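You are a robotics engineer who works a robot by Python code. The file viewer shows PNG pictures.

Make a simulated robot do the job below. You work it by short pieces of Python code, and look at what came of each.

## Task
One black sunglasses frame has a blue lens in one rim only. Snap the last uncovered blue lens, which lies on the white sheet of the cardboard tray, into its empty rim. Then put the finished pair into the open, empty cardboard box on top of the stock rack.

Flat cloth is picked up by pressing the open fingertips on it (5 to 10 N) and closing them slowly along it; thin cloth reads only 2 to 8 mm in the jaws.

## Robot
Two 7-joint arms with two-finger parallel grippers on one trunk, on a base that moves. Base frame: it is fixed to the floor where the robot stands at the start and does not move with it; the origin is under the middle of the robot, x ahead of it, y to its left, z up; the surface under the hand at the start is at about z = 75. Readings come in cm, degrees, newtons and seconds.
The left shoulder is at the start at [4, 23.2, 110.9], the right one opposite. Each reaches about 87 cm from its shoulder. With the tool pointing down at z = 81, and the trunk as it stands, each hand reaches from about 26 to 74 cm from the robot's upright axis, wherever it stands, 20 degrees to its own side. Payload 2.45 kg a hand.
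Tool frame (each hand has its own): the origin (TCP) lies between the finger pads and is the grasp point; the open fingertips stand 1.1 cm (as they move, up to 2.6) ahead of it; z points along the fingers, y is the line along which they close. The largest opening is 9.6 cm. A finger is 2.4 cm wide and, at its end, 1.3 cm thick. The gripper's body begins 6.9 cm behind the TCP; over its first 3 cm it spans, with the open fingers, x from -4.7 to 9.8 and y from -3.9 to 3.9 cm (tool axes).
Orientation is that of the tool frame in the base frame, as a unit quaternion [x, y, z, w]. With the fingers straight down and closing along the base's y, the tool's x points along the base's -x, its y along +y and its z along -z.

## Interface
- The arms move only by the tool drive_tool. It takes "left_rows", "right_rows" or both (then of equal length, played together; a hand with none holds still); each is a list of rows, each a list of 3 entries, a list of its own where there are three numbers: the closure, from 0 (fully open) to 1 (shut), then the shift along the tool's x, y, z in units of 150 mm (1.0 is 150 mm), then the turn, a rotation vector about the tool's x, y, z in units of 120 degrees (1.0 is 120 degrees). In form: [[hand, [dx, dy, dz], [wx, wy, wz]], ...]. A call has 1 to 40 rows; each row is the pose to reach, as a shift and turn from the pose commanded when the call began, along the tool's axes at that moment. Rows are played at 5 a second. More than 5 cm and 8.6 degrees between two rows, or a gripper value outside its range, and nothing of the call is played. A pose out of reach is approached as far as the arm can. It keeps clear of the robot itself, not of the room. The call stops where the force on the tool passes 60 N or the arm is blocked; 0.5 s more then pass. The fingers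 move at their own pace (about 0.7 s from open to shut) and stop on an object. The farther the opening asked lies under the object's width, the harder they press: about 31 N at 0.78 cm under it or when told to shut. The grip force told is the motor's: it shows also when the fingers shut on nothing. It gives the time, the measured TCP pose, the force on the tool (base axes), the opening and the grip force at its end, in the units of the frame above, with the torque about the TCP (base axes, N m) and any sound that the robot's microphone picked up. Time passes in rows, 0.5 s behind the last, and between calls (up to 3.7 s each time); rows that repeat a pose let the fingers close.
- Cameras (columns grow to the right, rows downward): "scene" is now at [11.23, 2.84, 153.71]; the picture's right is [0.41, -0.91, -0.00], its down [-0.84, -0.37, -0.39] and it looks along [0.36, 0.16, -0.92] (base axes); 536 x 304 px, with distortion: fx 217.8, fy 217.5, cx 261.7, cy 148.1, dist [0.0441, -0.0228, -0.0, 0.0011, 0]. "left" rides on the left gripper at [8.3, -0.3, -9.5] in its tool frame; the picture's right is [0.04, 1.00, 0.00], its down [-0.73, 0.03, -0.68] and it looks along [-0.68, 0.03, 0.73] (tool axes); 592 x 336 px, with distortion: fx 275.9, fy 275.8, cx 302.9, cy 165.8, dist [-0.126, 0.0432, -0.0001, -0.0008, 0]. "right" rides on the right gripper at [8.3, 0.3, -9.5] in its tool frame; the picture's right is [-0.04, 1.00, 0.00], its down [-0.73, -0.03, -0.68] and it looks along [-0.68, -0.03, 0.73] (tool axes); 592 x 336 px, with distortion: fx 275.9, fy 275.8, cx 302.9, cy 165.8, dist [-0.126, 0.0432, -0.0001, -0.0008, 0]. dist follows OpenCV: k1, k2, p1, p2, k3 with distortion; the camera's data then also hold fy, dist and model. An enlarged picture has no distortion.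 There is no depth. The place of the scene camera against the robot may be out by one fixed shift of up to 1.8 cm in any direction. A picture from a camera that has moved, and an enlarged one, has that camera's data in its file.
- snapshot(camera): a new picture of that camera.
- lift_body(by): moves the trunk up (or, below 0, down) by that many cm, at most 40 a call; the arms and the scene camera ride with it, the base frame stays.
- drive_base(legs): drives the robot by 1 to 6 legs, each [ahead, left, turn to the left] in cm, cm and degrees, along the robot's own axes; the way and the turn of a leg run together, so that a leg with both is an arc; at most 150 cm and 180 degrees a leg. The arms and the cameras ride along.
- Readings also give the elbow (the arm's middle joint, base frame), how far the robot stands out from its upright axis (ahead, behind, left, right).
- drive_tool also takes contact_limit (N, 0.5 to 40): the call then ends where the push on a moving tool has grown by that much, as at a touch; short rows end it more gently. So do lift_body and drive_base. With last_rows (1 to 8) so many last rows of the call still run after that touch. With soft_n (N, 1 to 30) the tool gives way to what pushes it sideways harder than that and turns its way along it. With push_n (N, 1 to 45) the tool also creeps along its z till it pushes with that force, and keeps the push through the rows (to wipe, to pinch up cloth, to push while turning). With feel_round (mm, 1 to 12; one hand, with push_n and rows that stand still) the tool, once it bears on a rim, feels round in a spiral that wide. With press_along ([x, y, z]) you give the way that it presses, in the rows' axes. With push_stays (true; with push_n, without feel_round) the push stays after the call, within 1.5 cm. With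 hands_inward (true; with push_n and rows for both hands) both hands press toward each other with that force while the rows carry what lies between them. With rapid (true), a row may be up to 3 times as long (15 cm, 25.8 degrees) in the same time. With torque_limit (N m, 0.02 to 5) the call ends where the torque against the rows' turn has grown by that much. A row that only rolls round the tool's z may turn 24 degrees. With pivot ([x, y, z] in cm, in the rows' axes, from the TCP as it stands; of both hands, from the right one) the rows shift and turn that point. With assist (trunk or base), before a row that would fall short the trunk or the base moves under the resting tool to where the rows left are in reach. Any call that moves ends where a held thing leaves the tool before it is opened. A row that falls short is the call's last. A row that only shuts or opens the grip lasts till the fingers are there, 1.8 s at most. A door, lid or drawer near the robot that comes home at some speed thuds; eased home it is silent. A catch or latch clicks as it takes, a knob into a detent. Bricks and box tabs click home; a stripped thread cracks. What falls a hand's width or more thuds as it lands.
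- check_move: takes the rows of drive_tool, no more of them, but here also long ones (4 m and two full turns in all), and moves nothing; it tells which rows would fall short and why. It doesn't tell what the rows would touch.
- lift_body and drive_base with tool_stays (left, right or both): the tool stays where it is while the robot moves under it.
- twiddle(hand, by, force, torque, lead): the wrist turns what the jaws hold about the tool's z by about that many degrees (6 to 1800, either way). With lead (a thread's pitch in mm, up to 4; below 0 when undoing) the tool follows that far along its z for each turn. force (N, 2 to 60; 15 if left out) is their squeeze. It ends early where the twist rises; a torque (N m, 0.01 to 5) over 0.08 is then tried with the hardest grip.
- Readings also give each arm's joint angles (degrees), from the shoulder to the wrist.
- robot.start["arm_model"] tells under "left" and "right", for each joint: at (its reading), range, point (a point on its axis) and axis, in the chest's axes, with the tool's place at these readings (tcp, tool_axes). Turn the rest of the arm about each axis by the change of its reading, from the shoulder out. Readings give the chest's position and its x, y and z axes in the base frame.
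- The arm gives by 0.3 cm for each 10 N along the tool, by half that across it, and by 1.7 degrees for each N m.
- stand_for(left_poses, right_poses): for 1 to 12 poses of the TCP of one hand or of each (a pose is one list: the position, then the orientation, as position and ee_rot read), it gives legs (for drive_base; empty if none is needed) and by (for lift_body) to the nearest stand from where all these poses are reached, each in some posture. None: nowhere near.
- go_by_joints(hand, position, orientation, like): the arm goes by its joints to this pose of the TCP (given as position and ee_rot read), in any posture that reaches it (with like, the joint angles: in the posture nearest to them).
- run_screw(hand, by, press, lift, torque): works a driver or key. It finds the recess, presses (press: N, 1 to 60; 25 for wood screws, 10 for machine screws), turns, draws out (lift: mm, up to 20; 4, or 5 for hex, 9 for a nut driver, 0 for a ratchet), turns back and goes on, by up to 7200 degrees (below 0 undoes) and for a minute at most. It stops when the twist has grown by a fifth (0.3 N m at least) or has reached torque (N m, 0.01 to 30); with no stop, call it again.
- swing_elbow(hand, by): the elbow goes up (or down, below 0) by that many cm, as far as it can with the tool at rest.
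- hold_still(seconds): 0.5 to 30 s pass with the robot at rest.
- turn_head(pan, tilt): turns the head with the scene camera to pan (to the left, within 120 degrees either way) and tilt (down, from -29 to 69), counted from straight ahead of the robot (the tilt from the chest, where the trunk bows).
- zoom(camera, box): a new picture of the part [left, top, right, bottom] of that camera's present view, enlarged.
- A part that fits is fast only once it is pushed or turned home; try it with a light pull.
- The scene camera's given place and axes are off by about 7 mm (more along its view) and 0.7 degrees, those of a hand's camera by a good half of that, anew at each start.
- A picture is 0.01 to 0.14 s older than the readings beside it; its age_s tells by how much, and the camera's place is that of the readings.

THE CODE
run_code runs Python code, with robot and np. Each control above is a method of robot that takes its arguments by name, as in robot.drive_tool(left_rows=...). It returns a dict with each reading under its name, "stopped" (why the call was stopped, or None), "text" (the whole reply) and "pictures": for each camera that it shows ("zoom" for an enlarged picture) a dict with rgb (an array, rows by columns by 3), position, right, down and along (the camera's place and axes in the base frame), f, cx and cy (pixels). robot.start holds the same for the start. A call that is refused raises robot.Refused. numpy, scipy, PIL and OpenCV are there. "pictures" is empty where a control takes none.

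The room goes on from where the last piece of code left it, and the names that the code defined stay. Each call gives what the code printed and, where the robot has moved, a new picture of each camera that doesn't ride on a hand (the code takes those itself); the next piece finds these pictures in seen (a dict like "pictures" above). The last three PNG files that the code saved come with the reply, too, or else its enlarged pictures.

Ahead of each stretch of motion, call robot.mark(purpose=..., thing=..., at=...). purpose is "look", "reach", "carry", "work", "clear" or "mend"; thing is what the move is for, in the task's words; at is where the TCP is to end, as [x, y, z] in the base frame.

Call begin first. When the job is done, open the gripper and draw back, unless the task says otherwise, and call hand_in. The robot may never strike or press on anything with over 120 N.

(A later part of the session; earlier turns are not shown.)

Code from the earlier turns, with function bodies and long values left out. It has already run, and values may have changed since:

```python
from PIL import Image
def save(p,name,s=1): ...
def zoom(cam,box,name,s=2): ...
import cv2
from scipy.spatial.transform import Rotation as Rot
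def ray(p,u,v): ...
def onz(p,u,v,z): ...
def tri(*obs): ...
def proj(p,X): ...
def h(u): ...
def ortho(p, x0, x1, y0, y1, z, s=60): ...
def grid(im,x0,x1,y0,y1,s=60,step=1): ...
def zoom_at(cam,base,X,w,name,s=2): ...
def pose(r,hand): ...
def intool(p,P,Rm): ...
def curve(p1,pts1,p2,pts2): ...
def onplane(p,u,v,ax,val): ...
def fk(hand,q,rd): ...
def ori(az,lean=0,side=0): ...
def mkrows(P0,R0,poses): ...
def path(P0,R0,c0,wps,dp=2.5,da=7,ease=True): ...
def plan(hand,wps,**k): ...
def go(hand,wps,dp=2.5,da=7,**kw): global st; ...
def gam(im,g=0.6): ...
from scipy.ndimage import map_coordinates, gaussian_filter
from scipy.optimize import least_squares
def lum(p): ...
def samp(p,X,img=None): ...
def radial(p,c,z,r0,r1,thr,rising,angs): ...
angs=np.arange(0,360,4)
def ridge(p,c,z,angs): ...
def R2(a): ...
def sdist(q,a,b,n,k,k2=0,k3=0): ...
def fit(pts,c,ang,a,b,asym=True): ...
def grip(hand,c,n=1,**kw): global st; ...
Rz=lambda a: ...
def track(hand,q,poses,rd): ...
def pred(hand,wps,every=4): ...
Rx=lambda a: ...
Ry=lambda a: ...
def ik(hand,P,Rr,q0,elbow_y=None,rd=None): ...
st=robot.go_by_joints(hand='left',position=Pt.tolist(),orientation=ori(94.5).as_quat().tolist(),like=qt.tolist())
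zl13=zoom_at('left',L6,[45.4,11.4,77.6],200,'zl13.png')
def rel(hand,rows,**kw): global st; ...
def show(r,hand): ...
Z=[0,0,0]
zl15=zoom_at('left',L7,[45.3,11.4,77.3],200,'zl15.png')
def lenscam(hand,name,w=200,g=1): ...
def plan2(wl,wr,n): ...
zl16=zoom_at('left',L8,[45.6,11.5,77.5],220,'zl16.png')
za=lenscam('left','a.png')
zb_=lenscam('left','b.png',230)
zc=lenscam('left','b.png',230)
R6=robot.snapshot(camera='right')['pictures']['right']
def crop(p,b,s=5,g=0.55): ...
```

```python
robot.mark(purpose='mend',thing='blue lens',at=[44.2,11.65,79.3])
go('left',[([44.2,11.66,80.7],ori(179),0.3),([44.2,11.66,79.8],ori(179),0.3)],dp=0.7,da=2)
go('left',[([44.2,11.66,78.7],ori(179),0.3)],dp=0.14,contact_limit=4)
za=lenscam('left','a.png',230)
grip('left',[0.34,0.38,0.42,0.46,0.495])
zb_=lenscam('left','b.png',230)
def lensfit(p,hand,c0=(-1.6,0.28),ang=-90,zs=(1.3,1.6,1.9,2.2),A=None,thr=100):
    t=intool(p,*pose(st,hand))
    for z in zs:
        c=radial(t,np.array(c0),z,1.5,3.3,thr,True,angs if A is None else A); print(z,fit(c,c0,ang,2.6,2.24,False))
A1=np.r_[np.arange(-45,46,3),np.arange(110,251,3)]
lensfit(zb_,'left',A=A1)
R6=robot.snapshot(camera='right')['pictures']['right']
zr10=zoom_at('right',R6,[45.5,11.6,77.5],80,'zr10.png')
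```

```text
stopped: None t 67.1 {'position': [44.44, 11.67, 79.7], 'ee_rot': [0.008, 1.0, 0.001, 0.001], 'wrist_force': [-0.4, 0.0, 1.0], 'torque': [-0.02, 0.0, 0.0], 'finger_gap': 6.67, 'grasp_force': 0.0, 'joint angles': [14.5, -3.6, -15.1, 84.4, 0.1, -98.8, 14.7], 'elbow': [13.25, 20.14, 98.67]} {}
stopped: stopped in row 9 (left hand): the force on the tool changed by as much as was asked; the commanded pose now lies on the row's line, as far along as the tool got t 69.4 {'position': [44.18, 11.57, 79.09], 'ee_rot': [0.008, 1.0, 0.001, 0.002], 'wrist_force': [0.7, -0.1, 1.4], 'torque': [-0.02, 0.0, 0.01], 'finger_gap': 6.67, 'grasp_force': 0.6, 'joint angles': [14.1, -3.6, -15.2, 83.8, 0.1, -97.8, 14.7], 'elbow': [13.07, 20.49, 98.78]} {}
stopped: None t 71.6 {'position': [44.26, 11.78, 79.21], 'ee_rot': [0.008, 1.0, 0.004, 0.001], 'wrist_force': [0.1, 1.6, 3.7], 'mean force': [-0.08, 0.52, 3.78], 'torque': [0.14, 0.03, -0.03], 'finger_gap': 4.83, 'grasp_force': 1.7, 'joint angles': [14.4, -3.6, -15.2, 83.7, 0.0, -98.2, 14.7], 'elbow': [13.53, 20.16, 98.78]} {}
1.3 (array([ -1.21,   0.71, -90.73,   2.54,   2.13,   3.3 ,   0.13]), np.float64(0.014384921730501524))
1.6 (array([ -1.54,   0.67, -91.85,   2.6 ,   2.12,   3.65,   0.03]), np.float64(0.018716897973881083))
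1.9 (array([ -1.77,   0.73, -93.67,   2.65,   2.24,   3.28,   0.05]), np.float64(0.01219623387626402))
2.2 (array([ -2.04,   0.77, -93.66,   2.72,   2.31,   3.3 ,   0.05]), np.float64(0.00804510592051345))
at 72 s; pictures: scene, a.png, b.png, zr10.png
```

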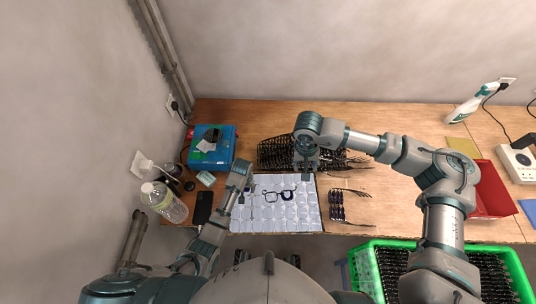

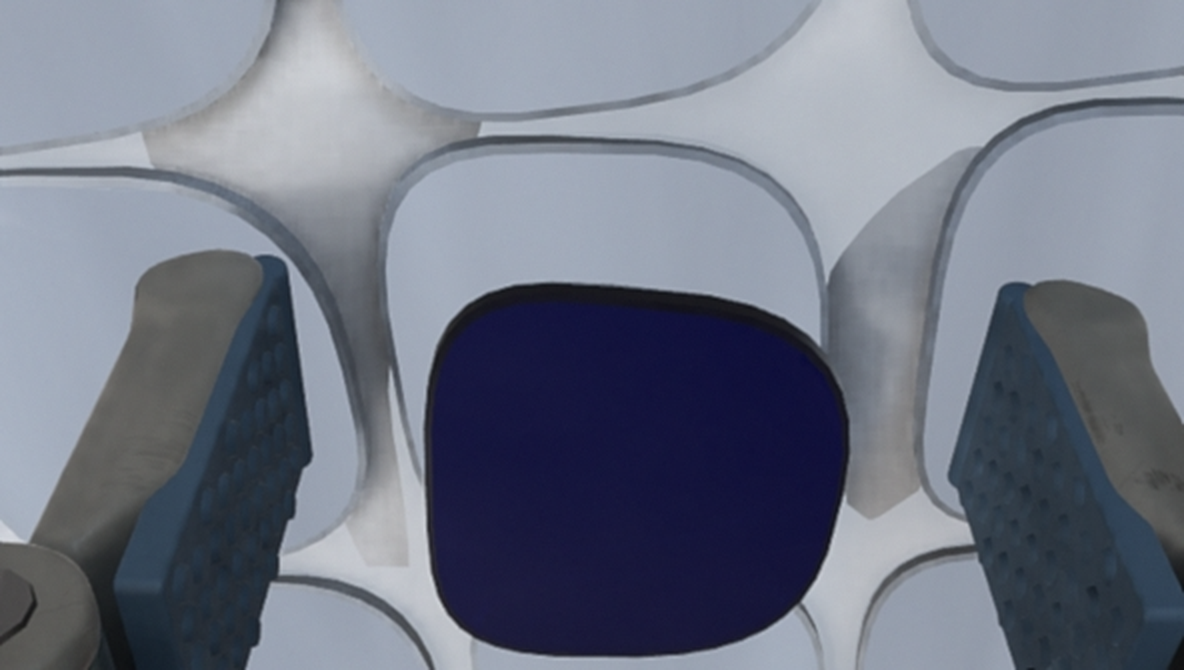

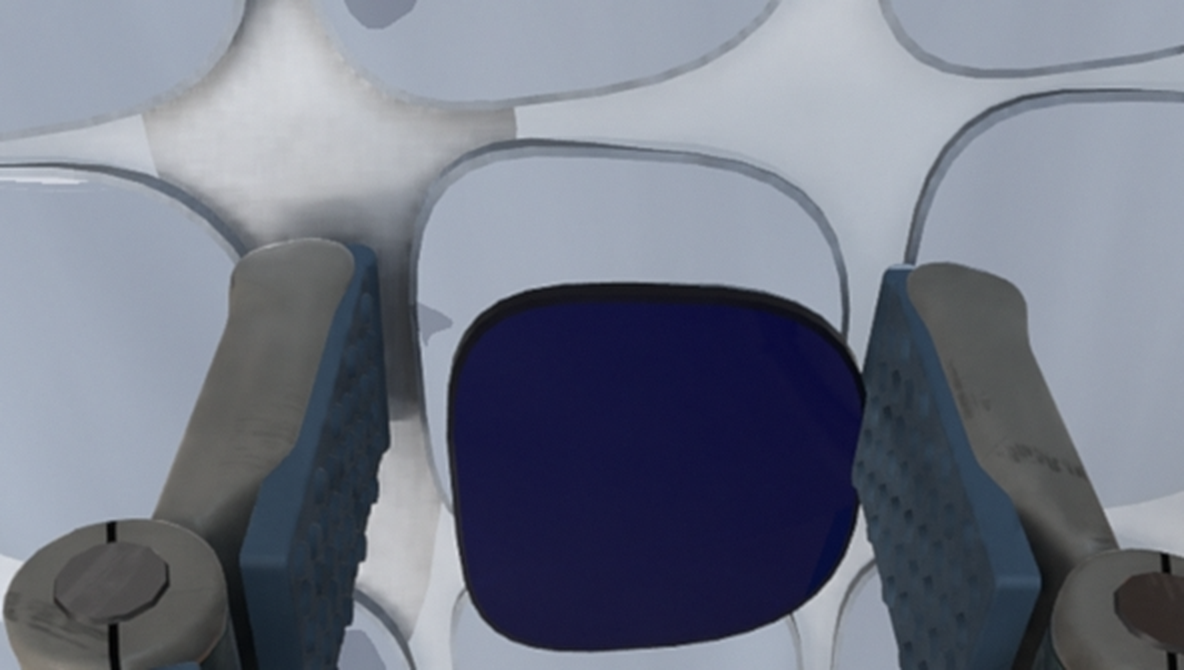

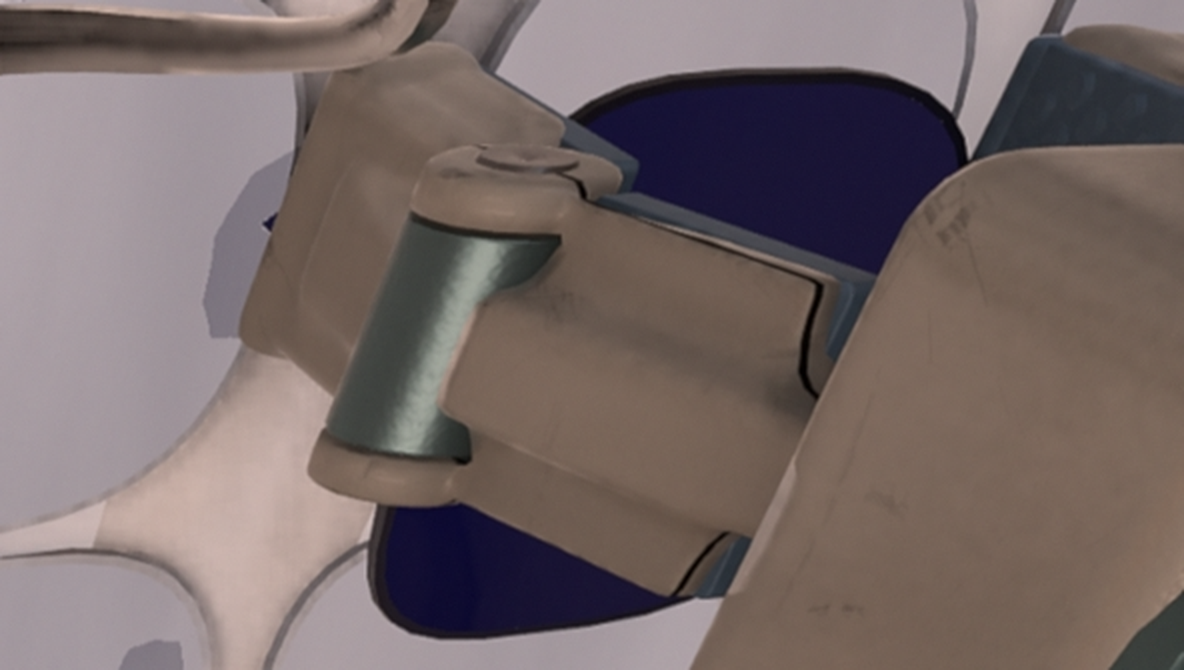

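```python
def padcam(hand,loc,name,w=98,g=0.55):
    p=robot.snapshot(camera=hand)['pictures'][hand]; P,Rr=pose(st,hand)
    z=zoom_at(hand,p,P+Rr.apply(loc),w,name); Image.fromarray(gam(z['rgb'],g)).resize((1184,670),Image.BICUBIC).save(name); return z
p1=padcam('left',[-0.5,2.2,1.8],'a.png')
```

```text
at 72 s; pictures: a.png
```

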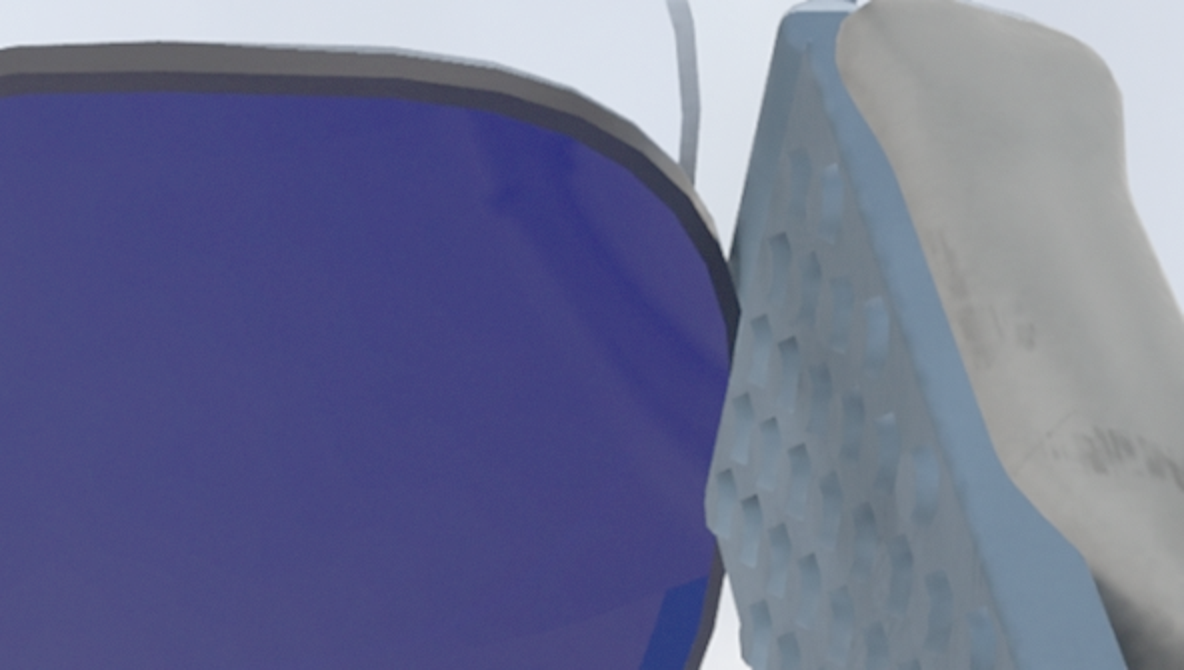

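```python
rel('left',[(0.535,[0,0.08,0.03],Z),(0.575,[0,0.16,0.05],Z)])
zb_=lenscam('left','c.png',230)
p1=padcam('left',[-0.5,2.2,1.8],'a.png'); p2=padcam('left',[-0.5,-1.7,1.8],'b.png')
lensfit(zb_,'left',A=A1)
```

```text
stopped: None t 72.6 {'position': [44.24, 11.83, 79.25], 'ee_rot': [0.009, 1.0, 0.001, 0.001], 'wrist_force': [0.1, 0.5, 6.7], 'torque': [0.01, 0.02, 0.03], 'finger_gap': 4.06, 'grasp_force': 2.4, 'joint angles': [14.3, -3.5, -15.1, 84.0, 0.2, -98.2, 14.5], 'elbow': [13.09, 20.45, 98.57]} {}
1.3 (array([ -1.34,   0.18, -87.  ,   2.33,   2.27,   2.73,  -0.27]), np.float64(0.01793497462664955))
1.6 (array([ -1.57,   0.29, -90.18,   2.33,   2.25,   2.95,  -0.22]), np.float64(0.010563487096639384))
1.9 (array([ -1.93,   0.33, -91.11,   2.47,   2.25,   3.21,  -0.19]), np.float64(0.007642234381997653))
2.2 (array([ -1.99,   0.37, -93.48,   2.32,   2.37,   3.04,  -0.18]), np.float64(0.0052344106226509075))
at 73 s; pictures: scene, c.png, a.png, b.png
```

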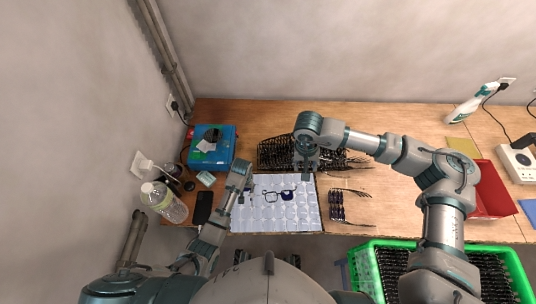

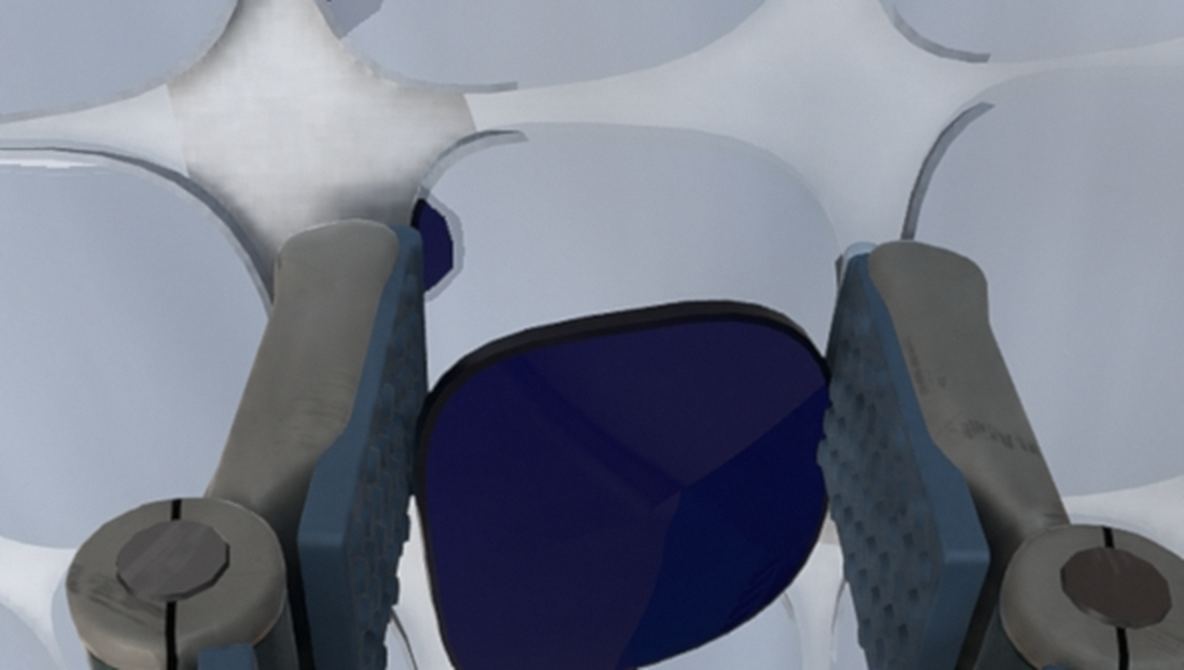

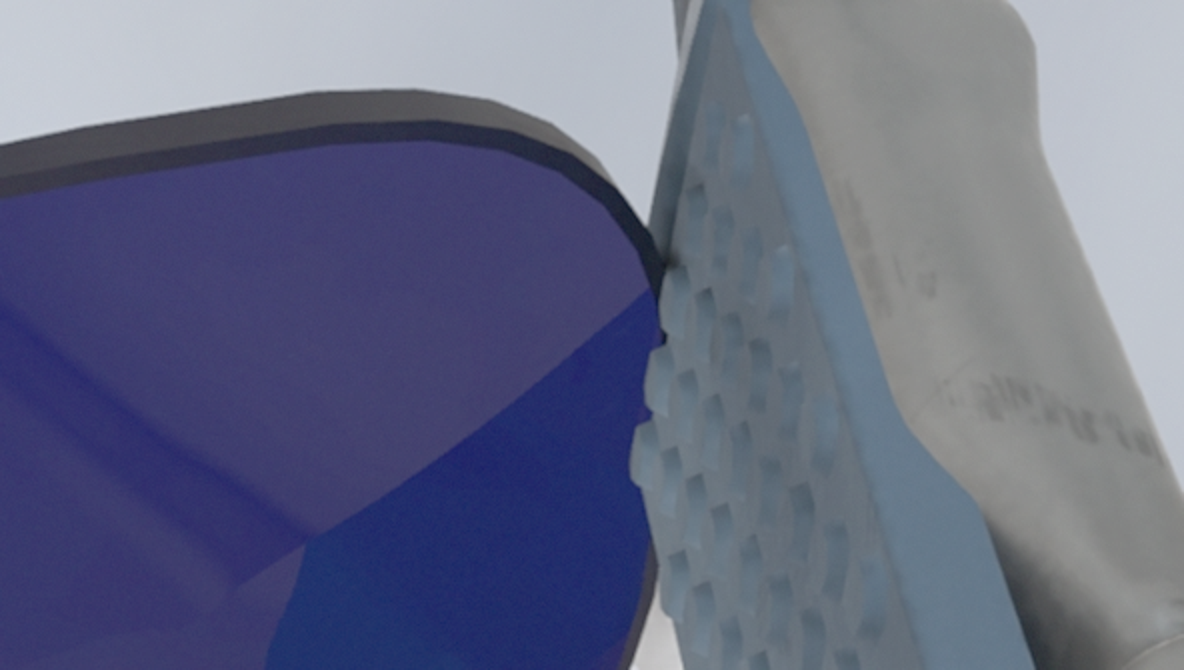

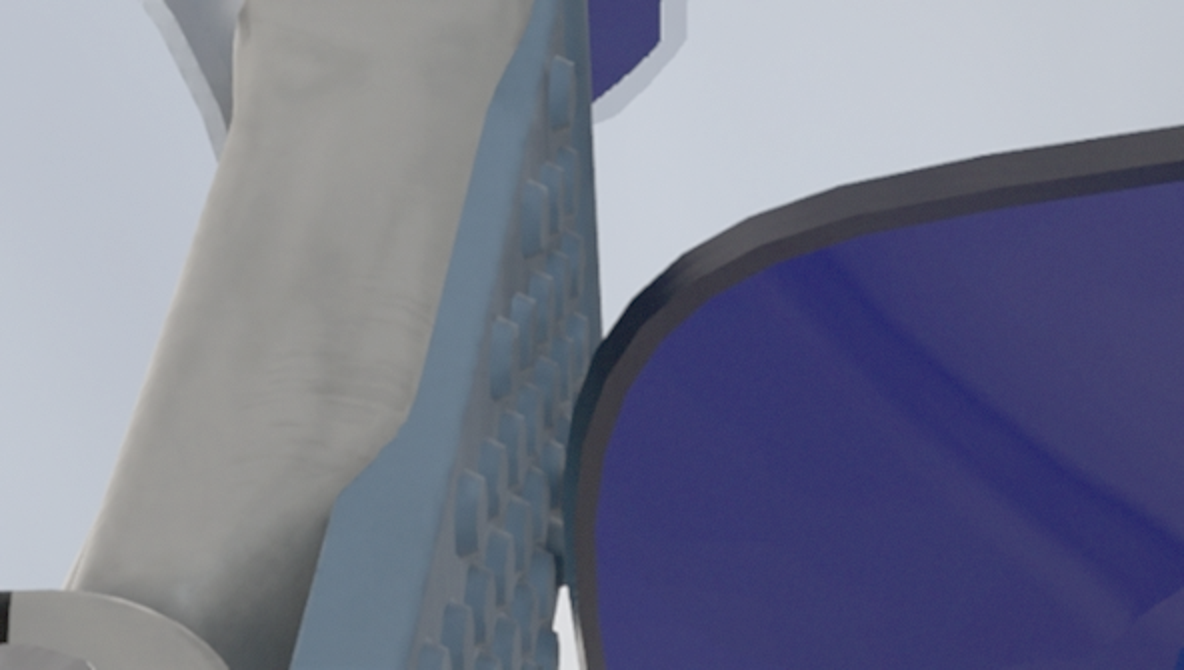

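```python
def silh(p,seed,thr=95,keep=None):
    I=np.asarray(p['rgb']).astype(float); Lm=I.mean(2); H,W=Lm.shape; out=[]
    for a in np.radians(np.arange(0,360,3)):
        rr=np.arange(20,400,0.25); u=seed[0]+rr*np.cos(a); v=seed[1]+rr*np.sin(a); ok=(u>1)&(u<W-2)&(v>1)&(v<H-2); u,v=u[ok],v[ok]
        c=np.stack([map_coordinates(I[...,k],[v,u],order=1) for k in range(3)],1); l=c.mean(1)
        blue=(c[:,2]>1.7*c[:,1])&(c[:,2]>30)
        if not blue.any(): continue
        ib=np.nonzero(blue)[0][-1]; j=np.nonzero(l[ib:]>thr)[0]
        if len(j) and j[0]<44 and (keep is None or keep(u[ib+j[0]]*2,v[ib+j[0]]*2)): out.append((u[ib+j[0]],v[ib+j[0]]))
    return np.array(out)
def rays(p,uv):
    d=np.outer((uv[:,0]-p['cx'])/p['f'],p['right'])+np.outer((uv[:,1]-p['cy'])/p['f'],p['down'])+np.array(p['along']); return np.array(p['position'],float),d
LM=dict(a=2.56,b=2.23,n=3.1,k=0.08,t=0.14,R=18.)
def lensres(C,Rl,o,d,M=LM):
    # lens frame: x=top, y=long axis, z=convex side
    o=Rl.inv().apply(o-C); d=Rl.inv().apply(d); out=[]
    for off in (-M['t']/2,M['t']/2):
        z=np.full(len(d),off)
        for _ in range(3):
            q=o+d*((z-o[2])/d[:,2])[:,None]; z=off-(np.minimum((q[:,:2]**2).sum(1),12)-5.0)/(2*M['R'])
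        out.append(sdist(q[:,:2],M['a'],M['b'],M['n'],M['k']))
    return np.minimum(*out)
def lenspose(obs,C0,R0,M=LM):
    f=lambda x:np.concatenate([lensres(x[:3],Rot.from_rotvec(x[3:])*R0,o,d,M) for o,d in obs])
    s=least_squares(f,np.r_[C0,0,0,0],loss='soft_l1',f_scale=0.05); s=least_squares(f,s.x,loss='cauchy',f_scale=0.015)
    return s.x[:3],Rot.from_rotvec(s.x[3:])*R0,np.median(np.abs(s.fun))
def outline(C,Rl,M=LM,off=0,n=120):
    t=np.linspace(0,2*np.pi,n); u=M['b']*np.sign(np.cos(t))*np.abs(np.cos(t))**(2/M['n']); w=M['a']*np.sign(np.sin(t))*np.abs(np.sin(t))**(2/M['n'])*(1+M['k']*u/M['b'])
    return C+Rl.apply(np.c_[u,w,off-(u*u+w*w-5)/(2*M['R'])])
def overlay(p,curves,name,pts=None,g=0.6):
    im=np.ascontiguousarray(np.asarray(Image.fromarray(gam(p['rgb'],g)).resize((p['rgb'].shape[1]*2,p['rgb'].shape[0]*2),Image.BICUBIC))).copy()
    for c,col in zip(curves,[(255,0,0),(0,255,0),(255,255,0),(0,255,255)]*3):
        cv2.polylines(im,[np.round((proj(p,c)*2+0.5)*16).astype(np.int32)],False,col,1,cv2.LINE_AA,4)
    if pts is not None:
        for u,v in pts: cv2.circle(im,(int(u*2+1),int(v*2+1)),2,(255,128,0),-1)
    Image.fromarray(im).save(name)
cal=[(zl13,(300,150)),(zl16,(315,170)),(zc,(305,178)),(zl15,(325,155))]
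O=[rays(p,silh(p,s)) for p,s in cal]
def f(x):
    M=dict(a=2.56,b=x[0],n=x[1],k=x[2],t=x[3],R=1/x[4]); return np.concatenate([lensres(x[5+6*i:8+6*i],Rot.from_rotvec(x[8+6*i:11+6*i])*Rz(-90),*O[i],M) for i in range(len(O))])
s=least_squares(f,np.r_[2.23,3.1,0.08,0.14,1/18,np.tile([45.7,11.7,77.5,0,0,0],len(O))],loss='soft_l1',f_scale=0.01)
print(np.round(s.x[:5],4).tolist(),np.median(abs(s.fun))); X=s.x[5:].reshape(-1,6); print(X[:,:3],np.degrees(X[:,3:]))
LM.update(b=s.x[0],n=s.x[1],k=s.x[2],t=s.x[3],R=1/s.x[4])
P,Rr=pose(st,'left'); p=robot.snapshot(camera='left')['pictures']['left']; zz=zoom_at('left',p,P+Rr.apply([-1.7,0.2,1.3]),230,'c.png'); zt=intool(zz,P,Rr)
uv=silh(zz,(296,168)); C,Rl,e=lenspose([rays(zt,uv)],[-1.7,0.3,1.0],Rx(15)*Rr.inv()*Rz(-90)); print(C,Rl.as_matrix(),e)
overlay(zt,[outline(C,Rl)],'c.png',uv)
```

```text
[2.234, 3.1228, 0.0766, 0.3244, -0.0044] 0.008635927061907923
[[45.48 11.44 77.43]
 [45.87 11.98 77.4 ]
 [45.64 11.92 77.53]
 [45.82 11.69 77.36]] [[ 0.48 -0.36  4.57]
 [-1.1   2.78 -1.4 ]
 [-0.71  3.   -1.74]
 [ 0.62  0.09  0.26]]
[-1.46  0.48  1.12] [[-0.05 -1.   -0.04]
 [-0.95  0.04  0.32]
 [-0.31  0.06 -0.95]] 0.012450129857997004
at 73 s; pictures: c.png
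```

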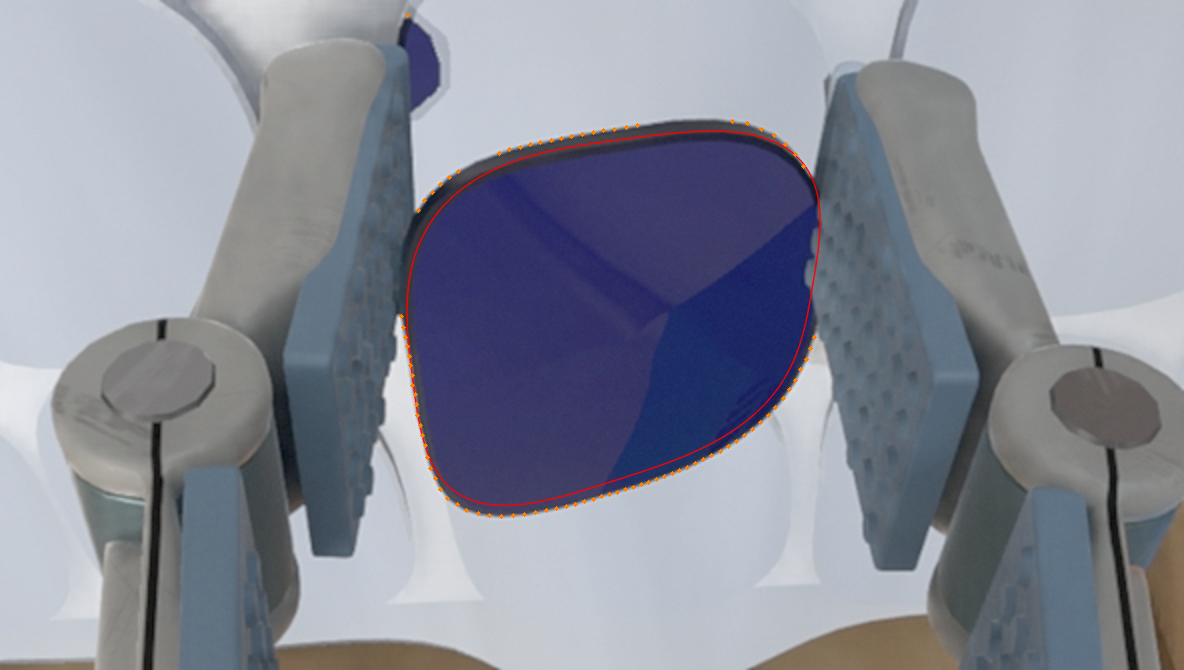

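```python
def f(x):
    M=dict(a=2.56,b=x[0],n=x[1],k=x[2],t=0.16,R=18.); return np.concatenate([lensres(x[3+6*i:6+6*i],Rot.from_rotvec(x[6+6*i:9+6*i])*Rz(-90),*O[i],M) for i in range(len(O))])
s=least_squares(f,np.r_[2.23,3.1,0.08,np.tile([45.7,11.7,77.5,0,0,0],len(O))],loss='soft_l1',f_scale=0.01)
print(np.round(s.x[:3],4).tolist(),np.median(abs(s.fun))); X=s.x[3:].reshape(-1,6); print(X[:,:3],np.degrees(X[:,3:]))
LM.update(b=s.x[0],n=s.x[1],k=s.x[2],t=0.16,R=18.)
grip('left',[0.61])
def heldpose(hand,C,Rl,name='c.png',thr=95,w=230):
    P,Rr=pose(st,hand); p=robot.snapshot(camera=hand)['pictures'][hand]; zz=zoom_at(hand,p,P+Rr.apply(C),w,name); zt=intool(zz,P,Rr)
    uv=silh(zz,proj(zt,C)[0],thr); C,Rl,e=lenspose([rays(zt,uv)],C,Rl); print(C,Rl.as_matrix(),e,len(uv))
    overlay(zt,[outline(C,Rl)],name,uv); return C,Rl,zt,uv
C,Rl,zt,uv=heldpose('left',C,Rl)
p1=padcam('left',[-0.5,2.2,1.8],'a.png'); p2=padcam('left',[-0.8,-1.7,1.0],'b.png')
```

```text
[2.0452, 3.1983, 0.0765] 0.011199151675150988
[[45.47 11.54 77.51]
 [45.1  11.89 78.6 ]
 [44.92 11.89 78.64]
 [45.83 11.82 77.48]] [[ -9.72  -1.12   4.73]
 [ -0.98   7.18  -0.89]
 [ -0.95   7.09  -1.48]
 [-12.13   2.25  -0.76]]
stopped: None t 73.2 {'position': [44.3, 11.81, 79.32], 'ee_rot': [0.009, 1.0, 0.001, 0.002], 'wrist_force': [0.7, 0.4, 6.7], 'mean force': [0.38, -0.13, 6.64], 'torque': [-0.06, 0.02, -0.05], 'finger_gap': 3.82, 'grasp_force': 4.4, 'joint angles': [14.3, -3.5, -15.1, 84.0, 0.3, -98.1, 14.5], 'elbow': [13.09, 20.45, 98.57]} {}
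[-0.7   0.35  0.15] [[-0.09 -0.99 -0.12]
 [-0.94  0.04  0.35]
 [-0.34  0.14 -0.93]] 0.011843810387407117 80
at 73 s; pictures: scene, c.png, a.png, b.png
```

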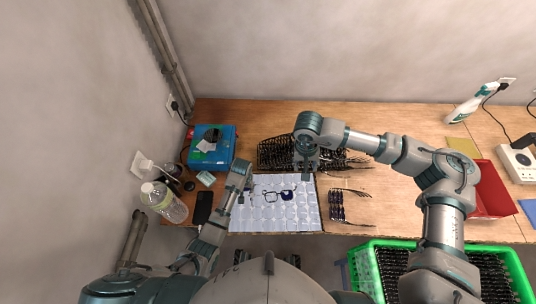

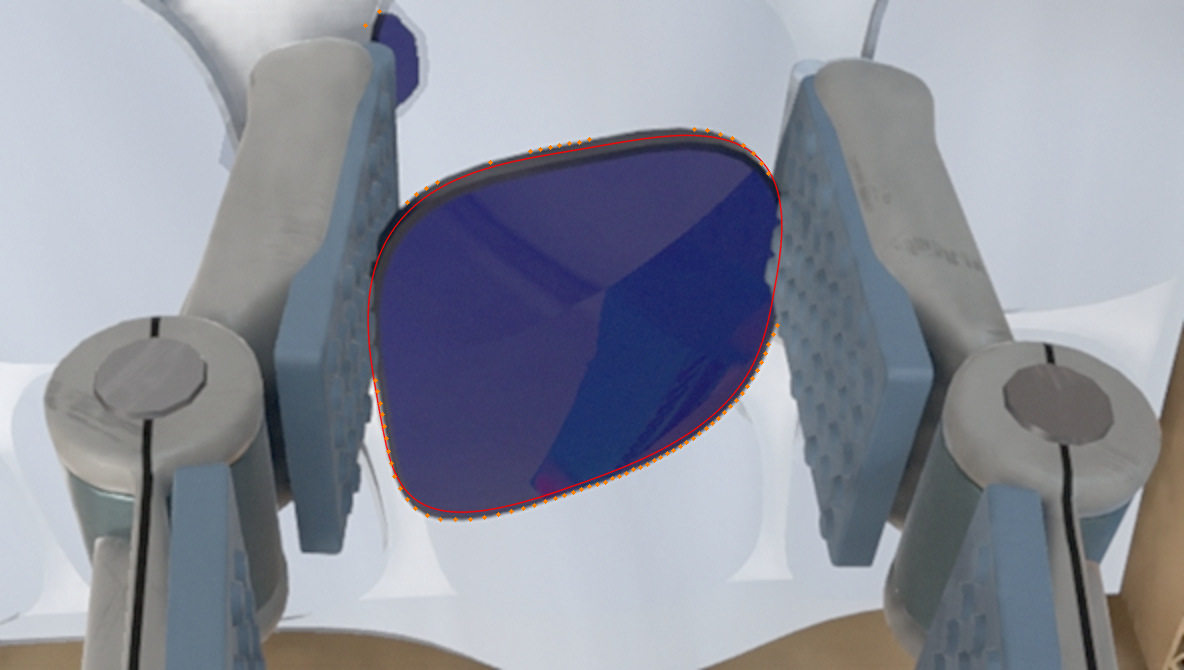

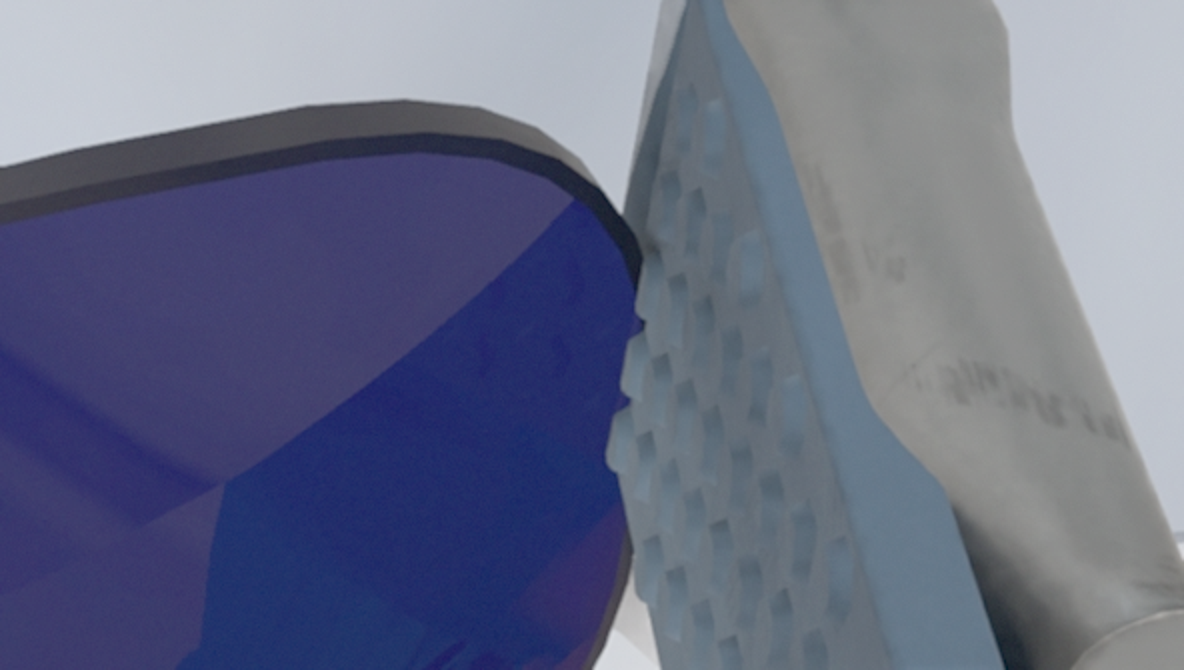

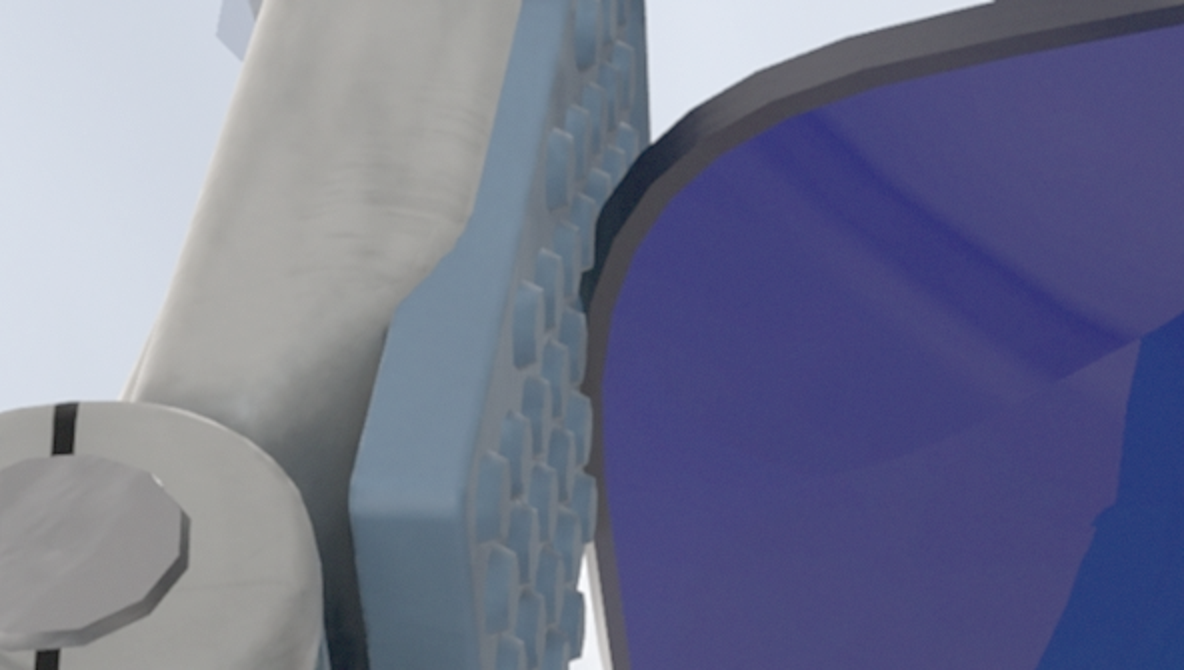

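```python
LM.update(b=2.234,n=3.12,k=0.0766,t=0.30,R=200.)
C0_=np.array([-1.46,0.48,1.12])
print(lenspose([rays(zt,uv)],C0_,Rl)[0],lenspose([rays(zt,uv)],C0_,Rl)[1].as_matrix())
grip('left',[0.643])
C,Rl,zt,uv=heldpose('left',C0_,Rl)
p1=padcam('left',[-0.5,2.2,1.8],'a.png'); p2=padcam('left',[-0.8,-1.7,1.0],'b.png')
```

```text
[-1.39  0.4   1.  ] [[-0.05 -1.   -0.08]
 [-0.93  0.02  0.36]
 [-0.36  0.09 -0.93]]
stopped: None t 74.1 {'position': [44.3, 11.82, 79.34], 'ee_rot': [0.009, 1.0, 0.001, 0.003], 'wrist_force': [0.9, 0.2, 8.9], 'mean force': [-0.24, 0.48, 7.67], 'torque': [-0.02, 0.01, -0.04], 'finger_gap': 3.73, 'grasp_force': 9.9, 'joint angles': [14.2, -3.4, -15.1, 84.1, 0.3, -98.1, 14.4], 'elbow': [13.09, 20.45, 98.57]} {}
[-1.36  0.3   0.78] [[-0.05 -0.99 -0.11]
 [-0.92 -0.    0.39]
 [-0.39  0.12 -0.91]] 0.009678348530724953 61
at 76 s; pictures: scene, c.png, a.png, b.png
```

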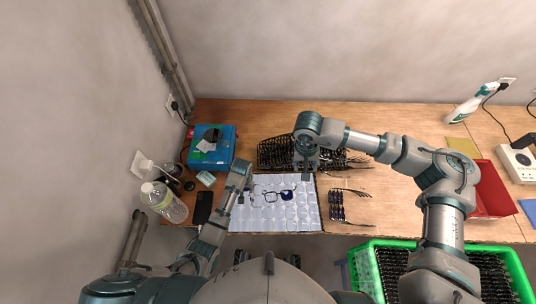

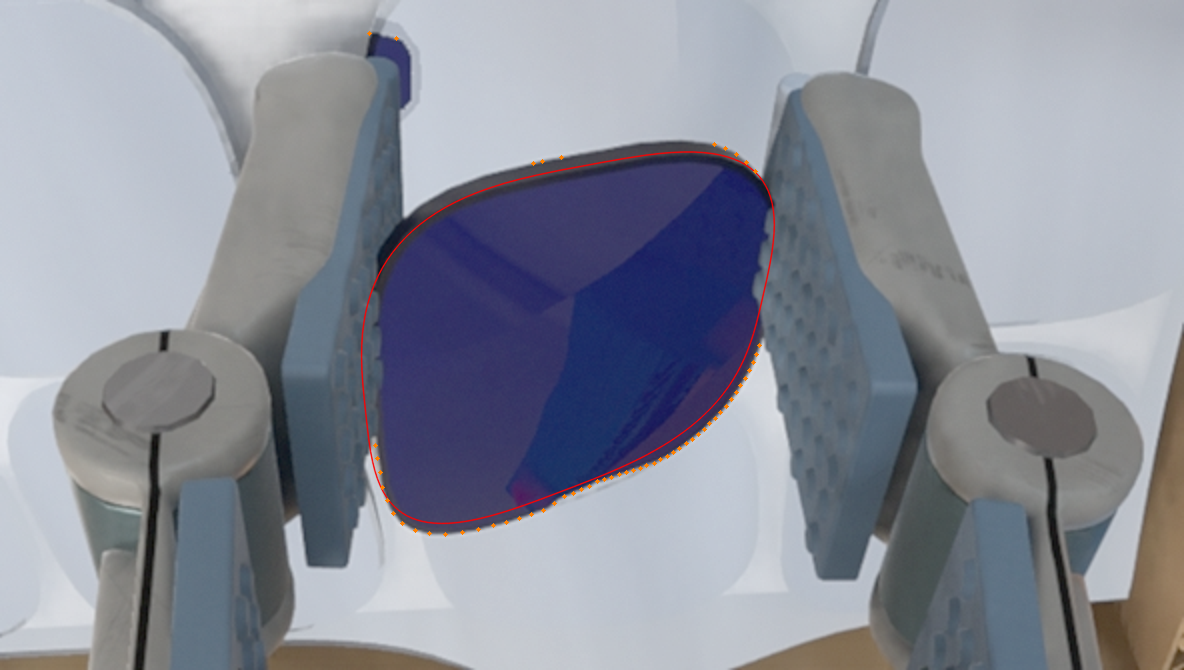

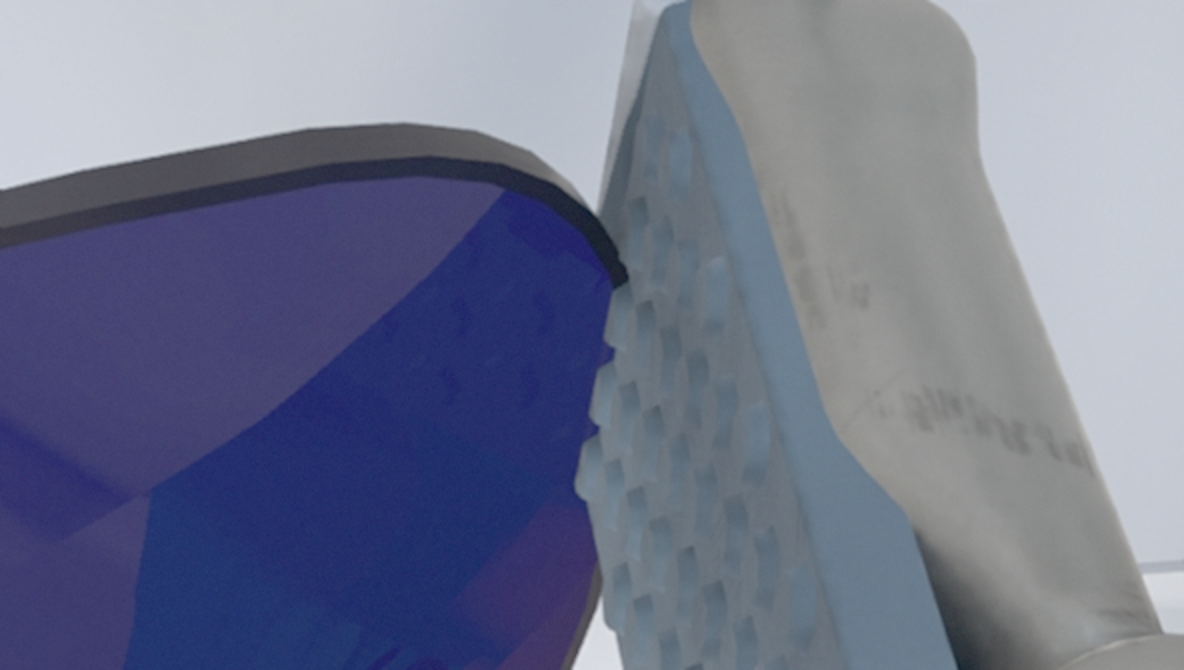

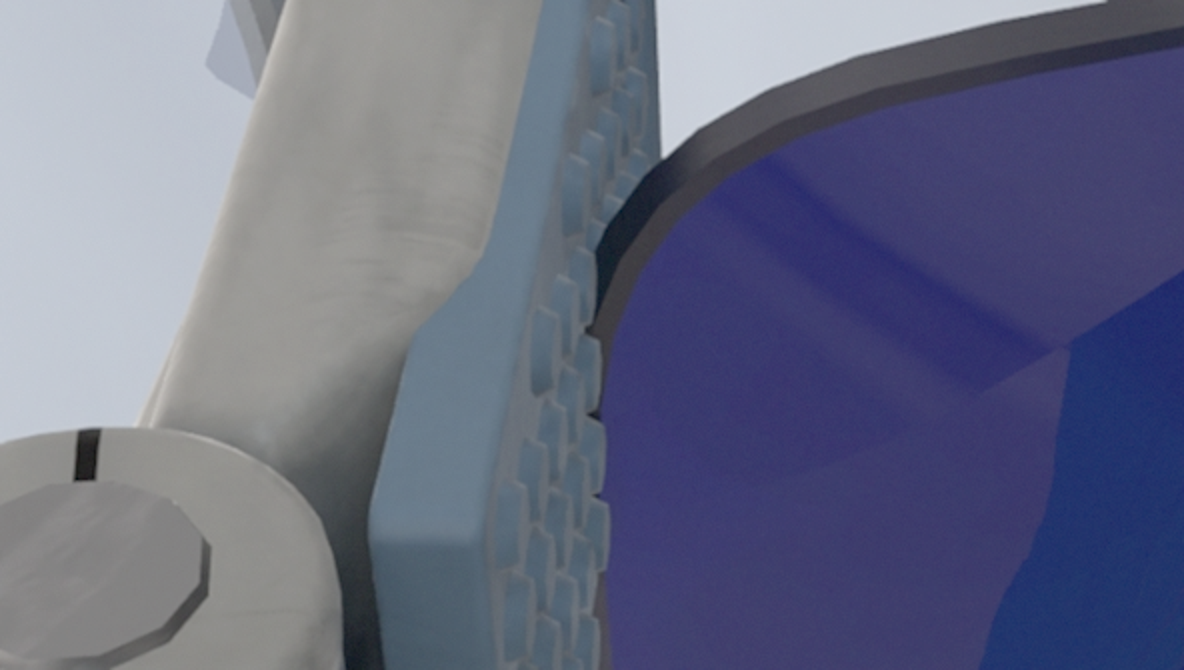

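```python
robot.mark(purpose='carry',thing='blue lens, to the right hand to turn it over',at=[44.4,3,106])
rel('left',[(0.643,[0,0,-d],Z) for d in (0.2,0.5,1.0,1.7,2.5,3.2)])
C,Rl,zt,uv=heldpose('left',C,Rl)
p=robot.snapshot(camera='left')['pictures']['left']; save(p,'a.png',2)
```

```text
stopped: None t 77.2 {'position': [44.17, 11.98, 82.3], 'ee_rot': [0.009, 1.0, 0.002, 0.001], 'wrist_force': [0.5, -0.3, 0.5], 'torque': [0.02, 0.02, 0.0], 'finger_gap': 3.73, 'grasp_force': 9.6, 'joint angles': [14.6, -3.5, -15.0, 88.9, 0.3, -103.4, 14.5], 'elbow': [13.26, 20.56, 98.82]} {}
[-1.45  0.2   0.93] [[-0.03 -0.99 -0.1 ]
 [-0.92 -0.01  0.4 ]
 [-0.39  0.1  -0.91]] 0.012188870563024054 66
at 77 s; pictures: scene, c.png, a.png
```

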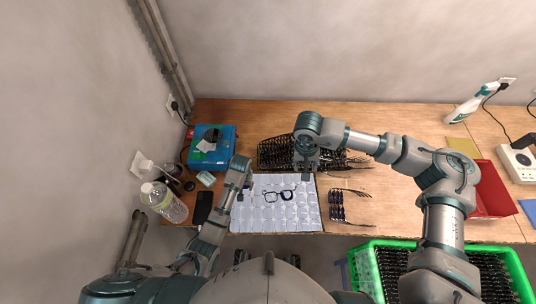

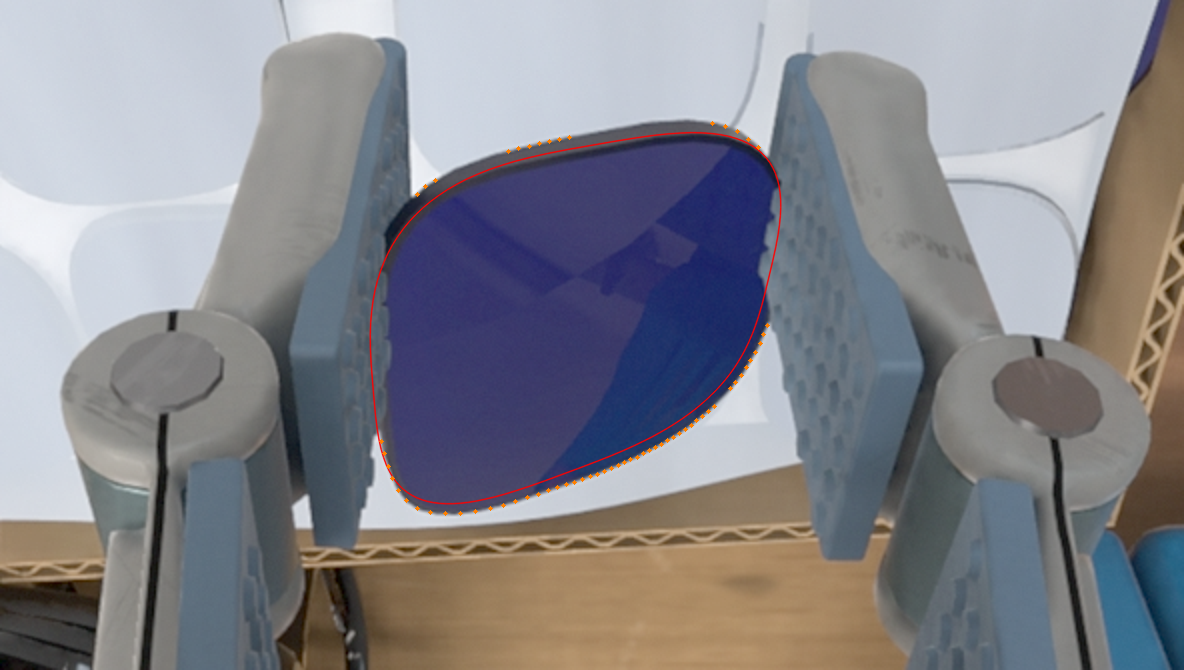

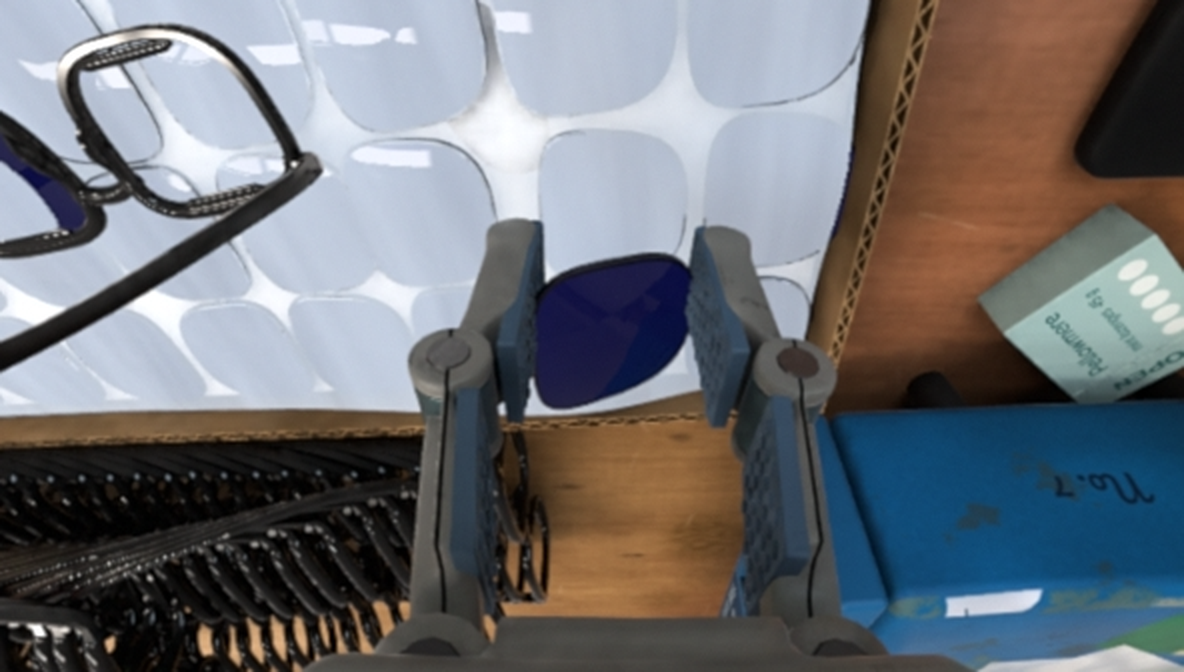

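```python
S5=robot.snapshot(camera='scene')['pictures']['scene']
zs7=zoom_at('scene',S5,[41,3,77.5],120,'zs7.png')
R6=robot.snapshot(camera='right')['pictures']['right']
zr10=zoom_at('right',R6,[47,9,78],150,'zr10.png')
p=robot.snapshot(camera='left')['pictures']['left']; save(p,'a.png',2)
```

```text
at 77 s; pictures: zs7.png, zr10.png, a.png
```

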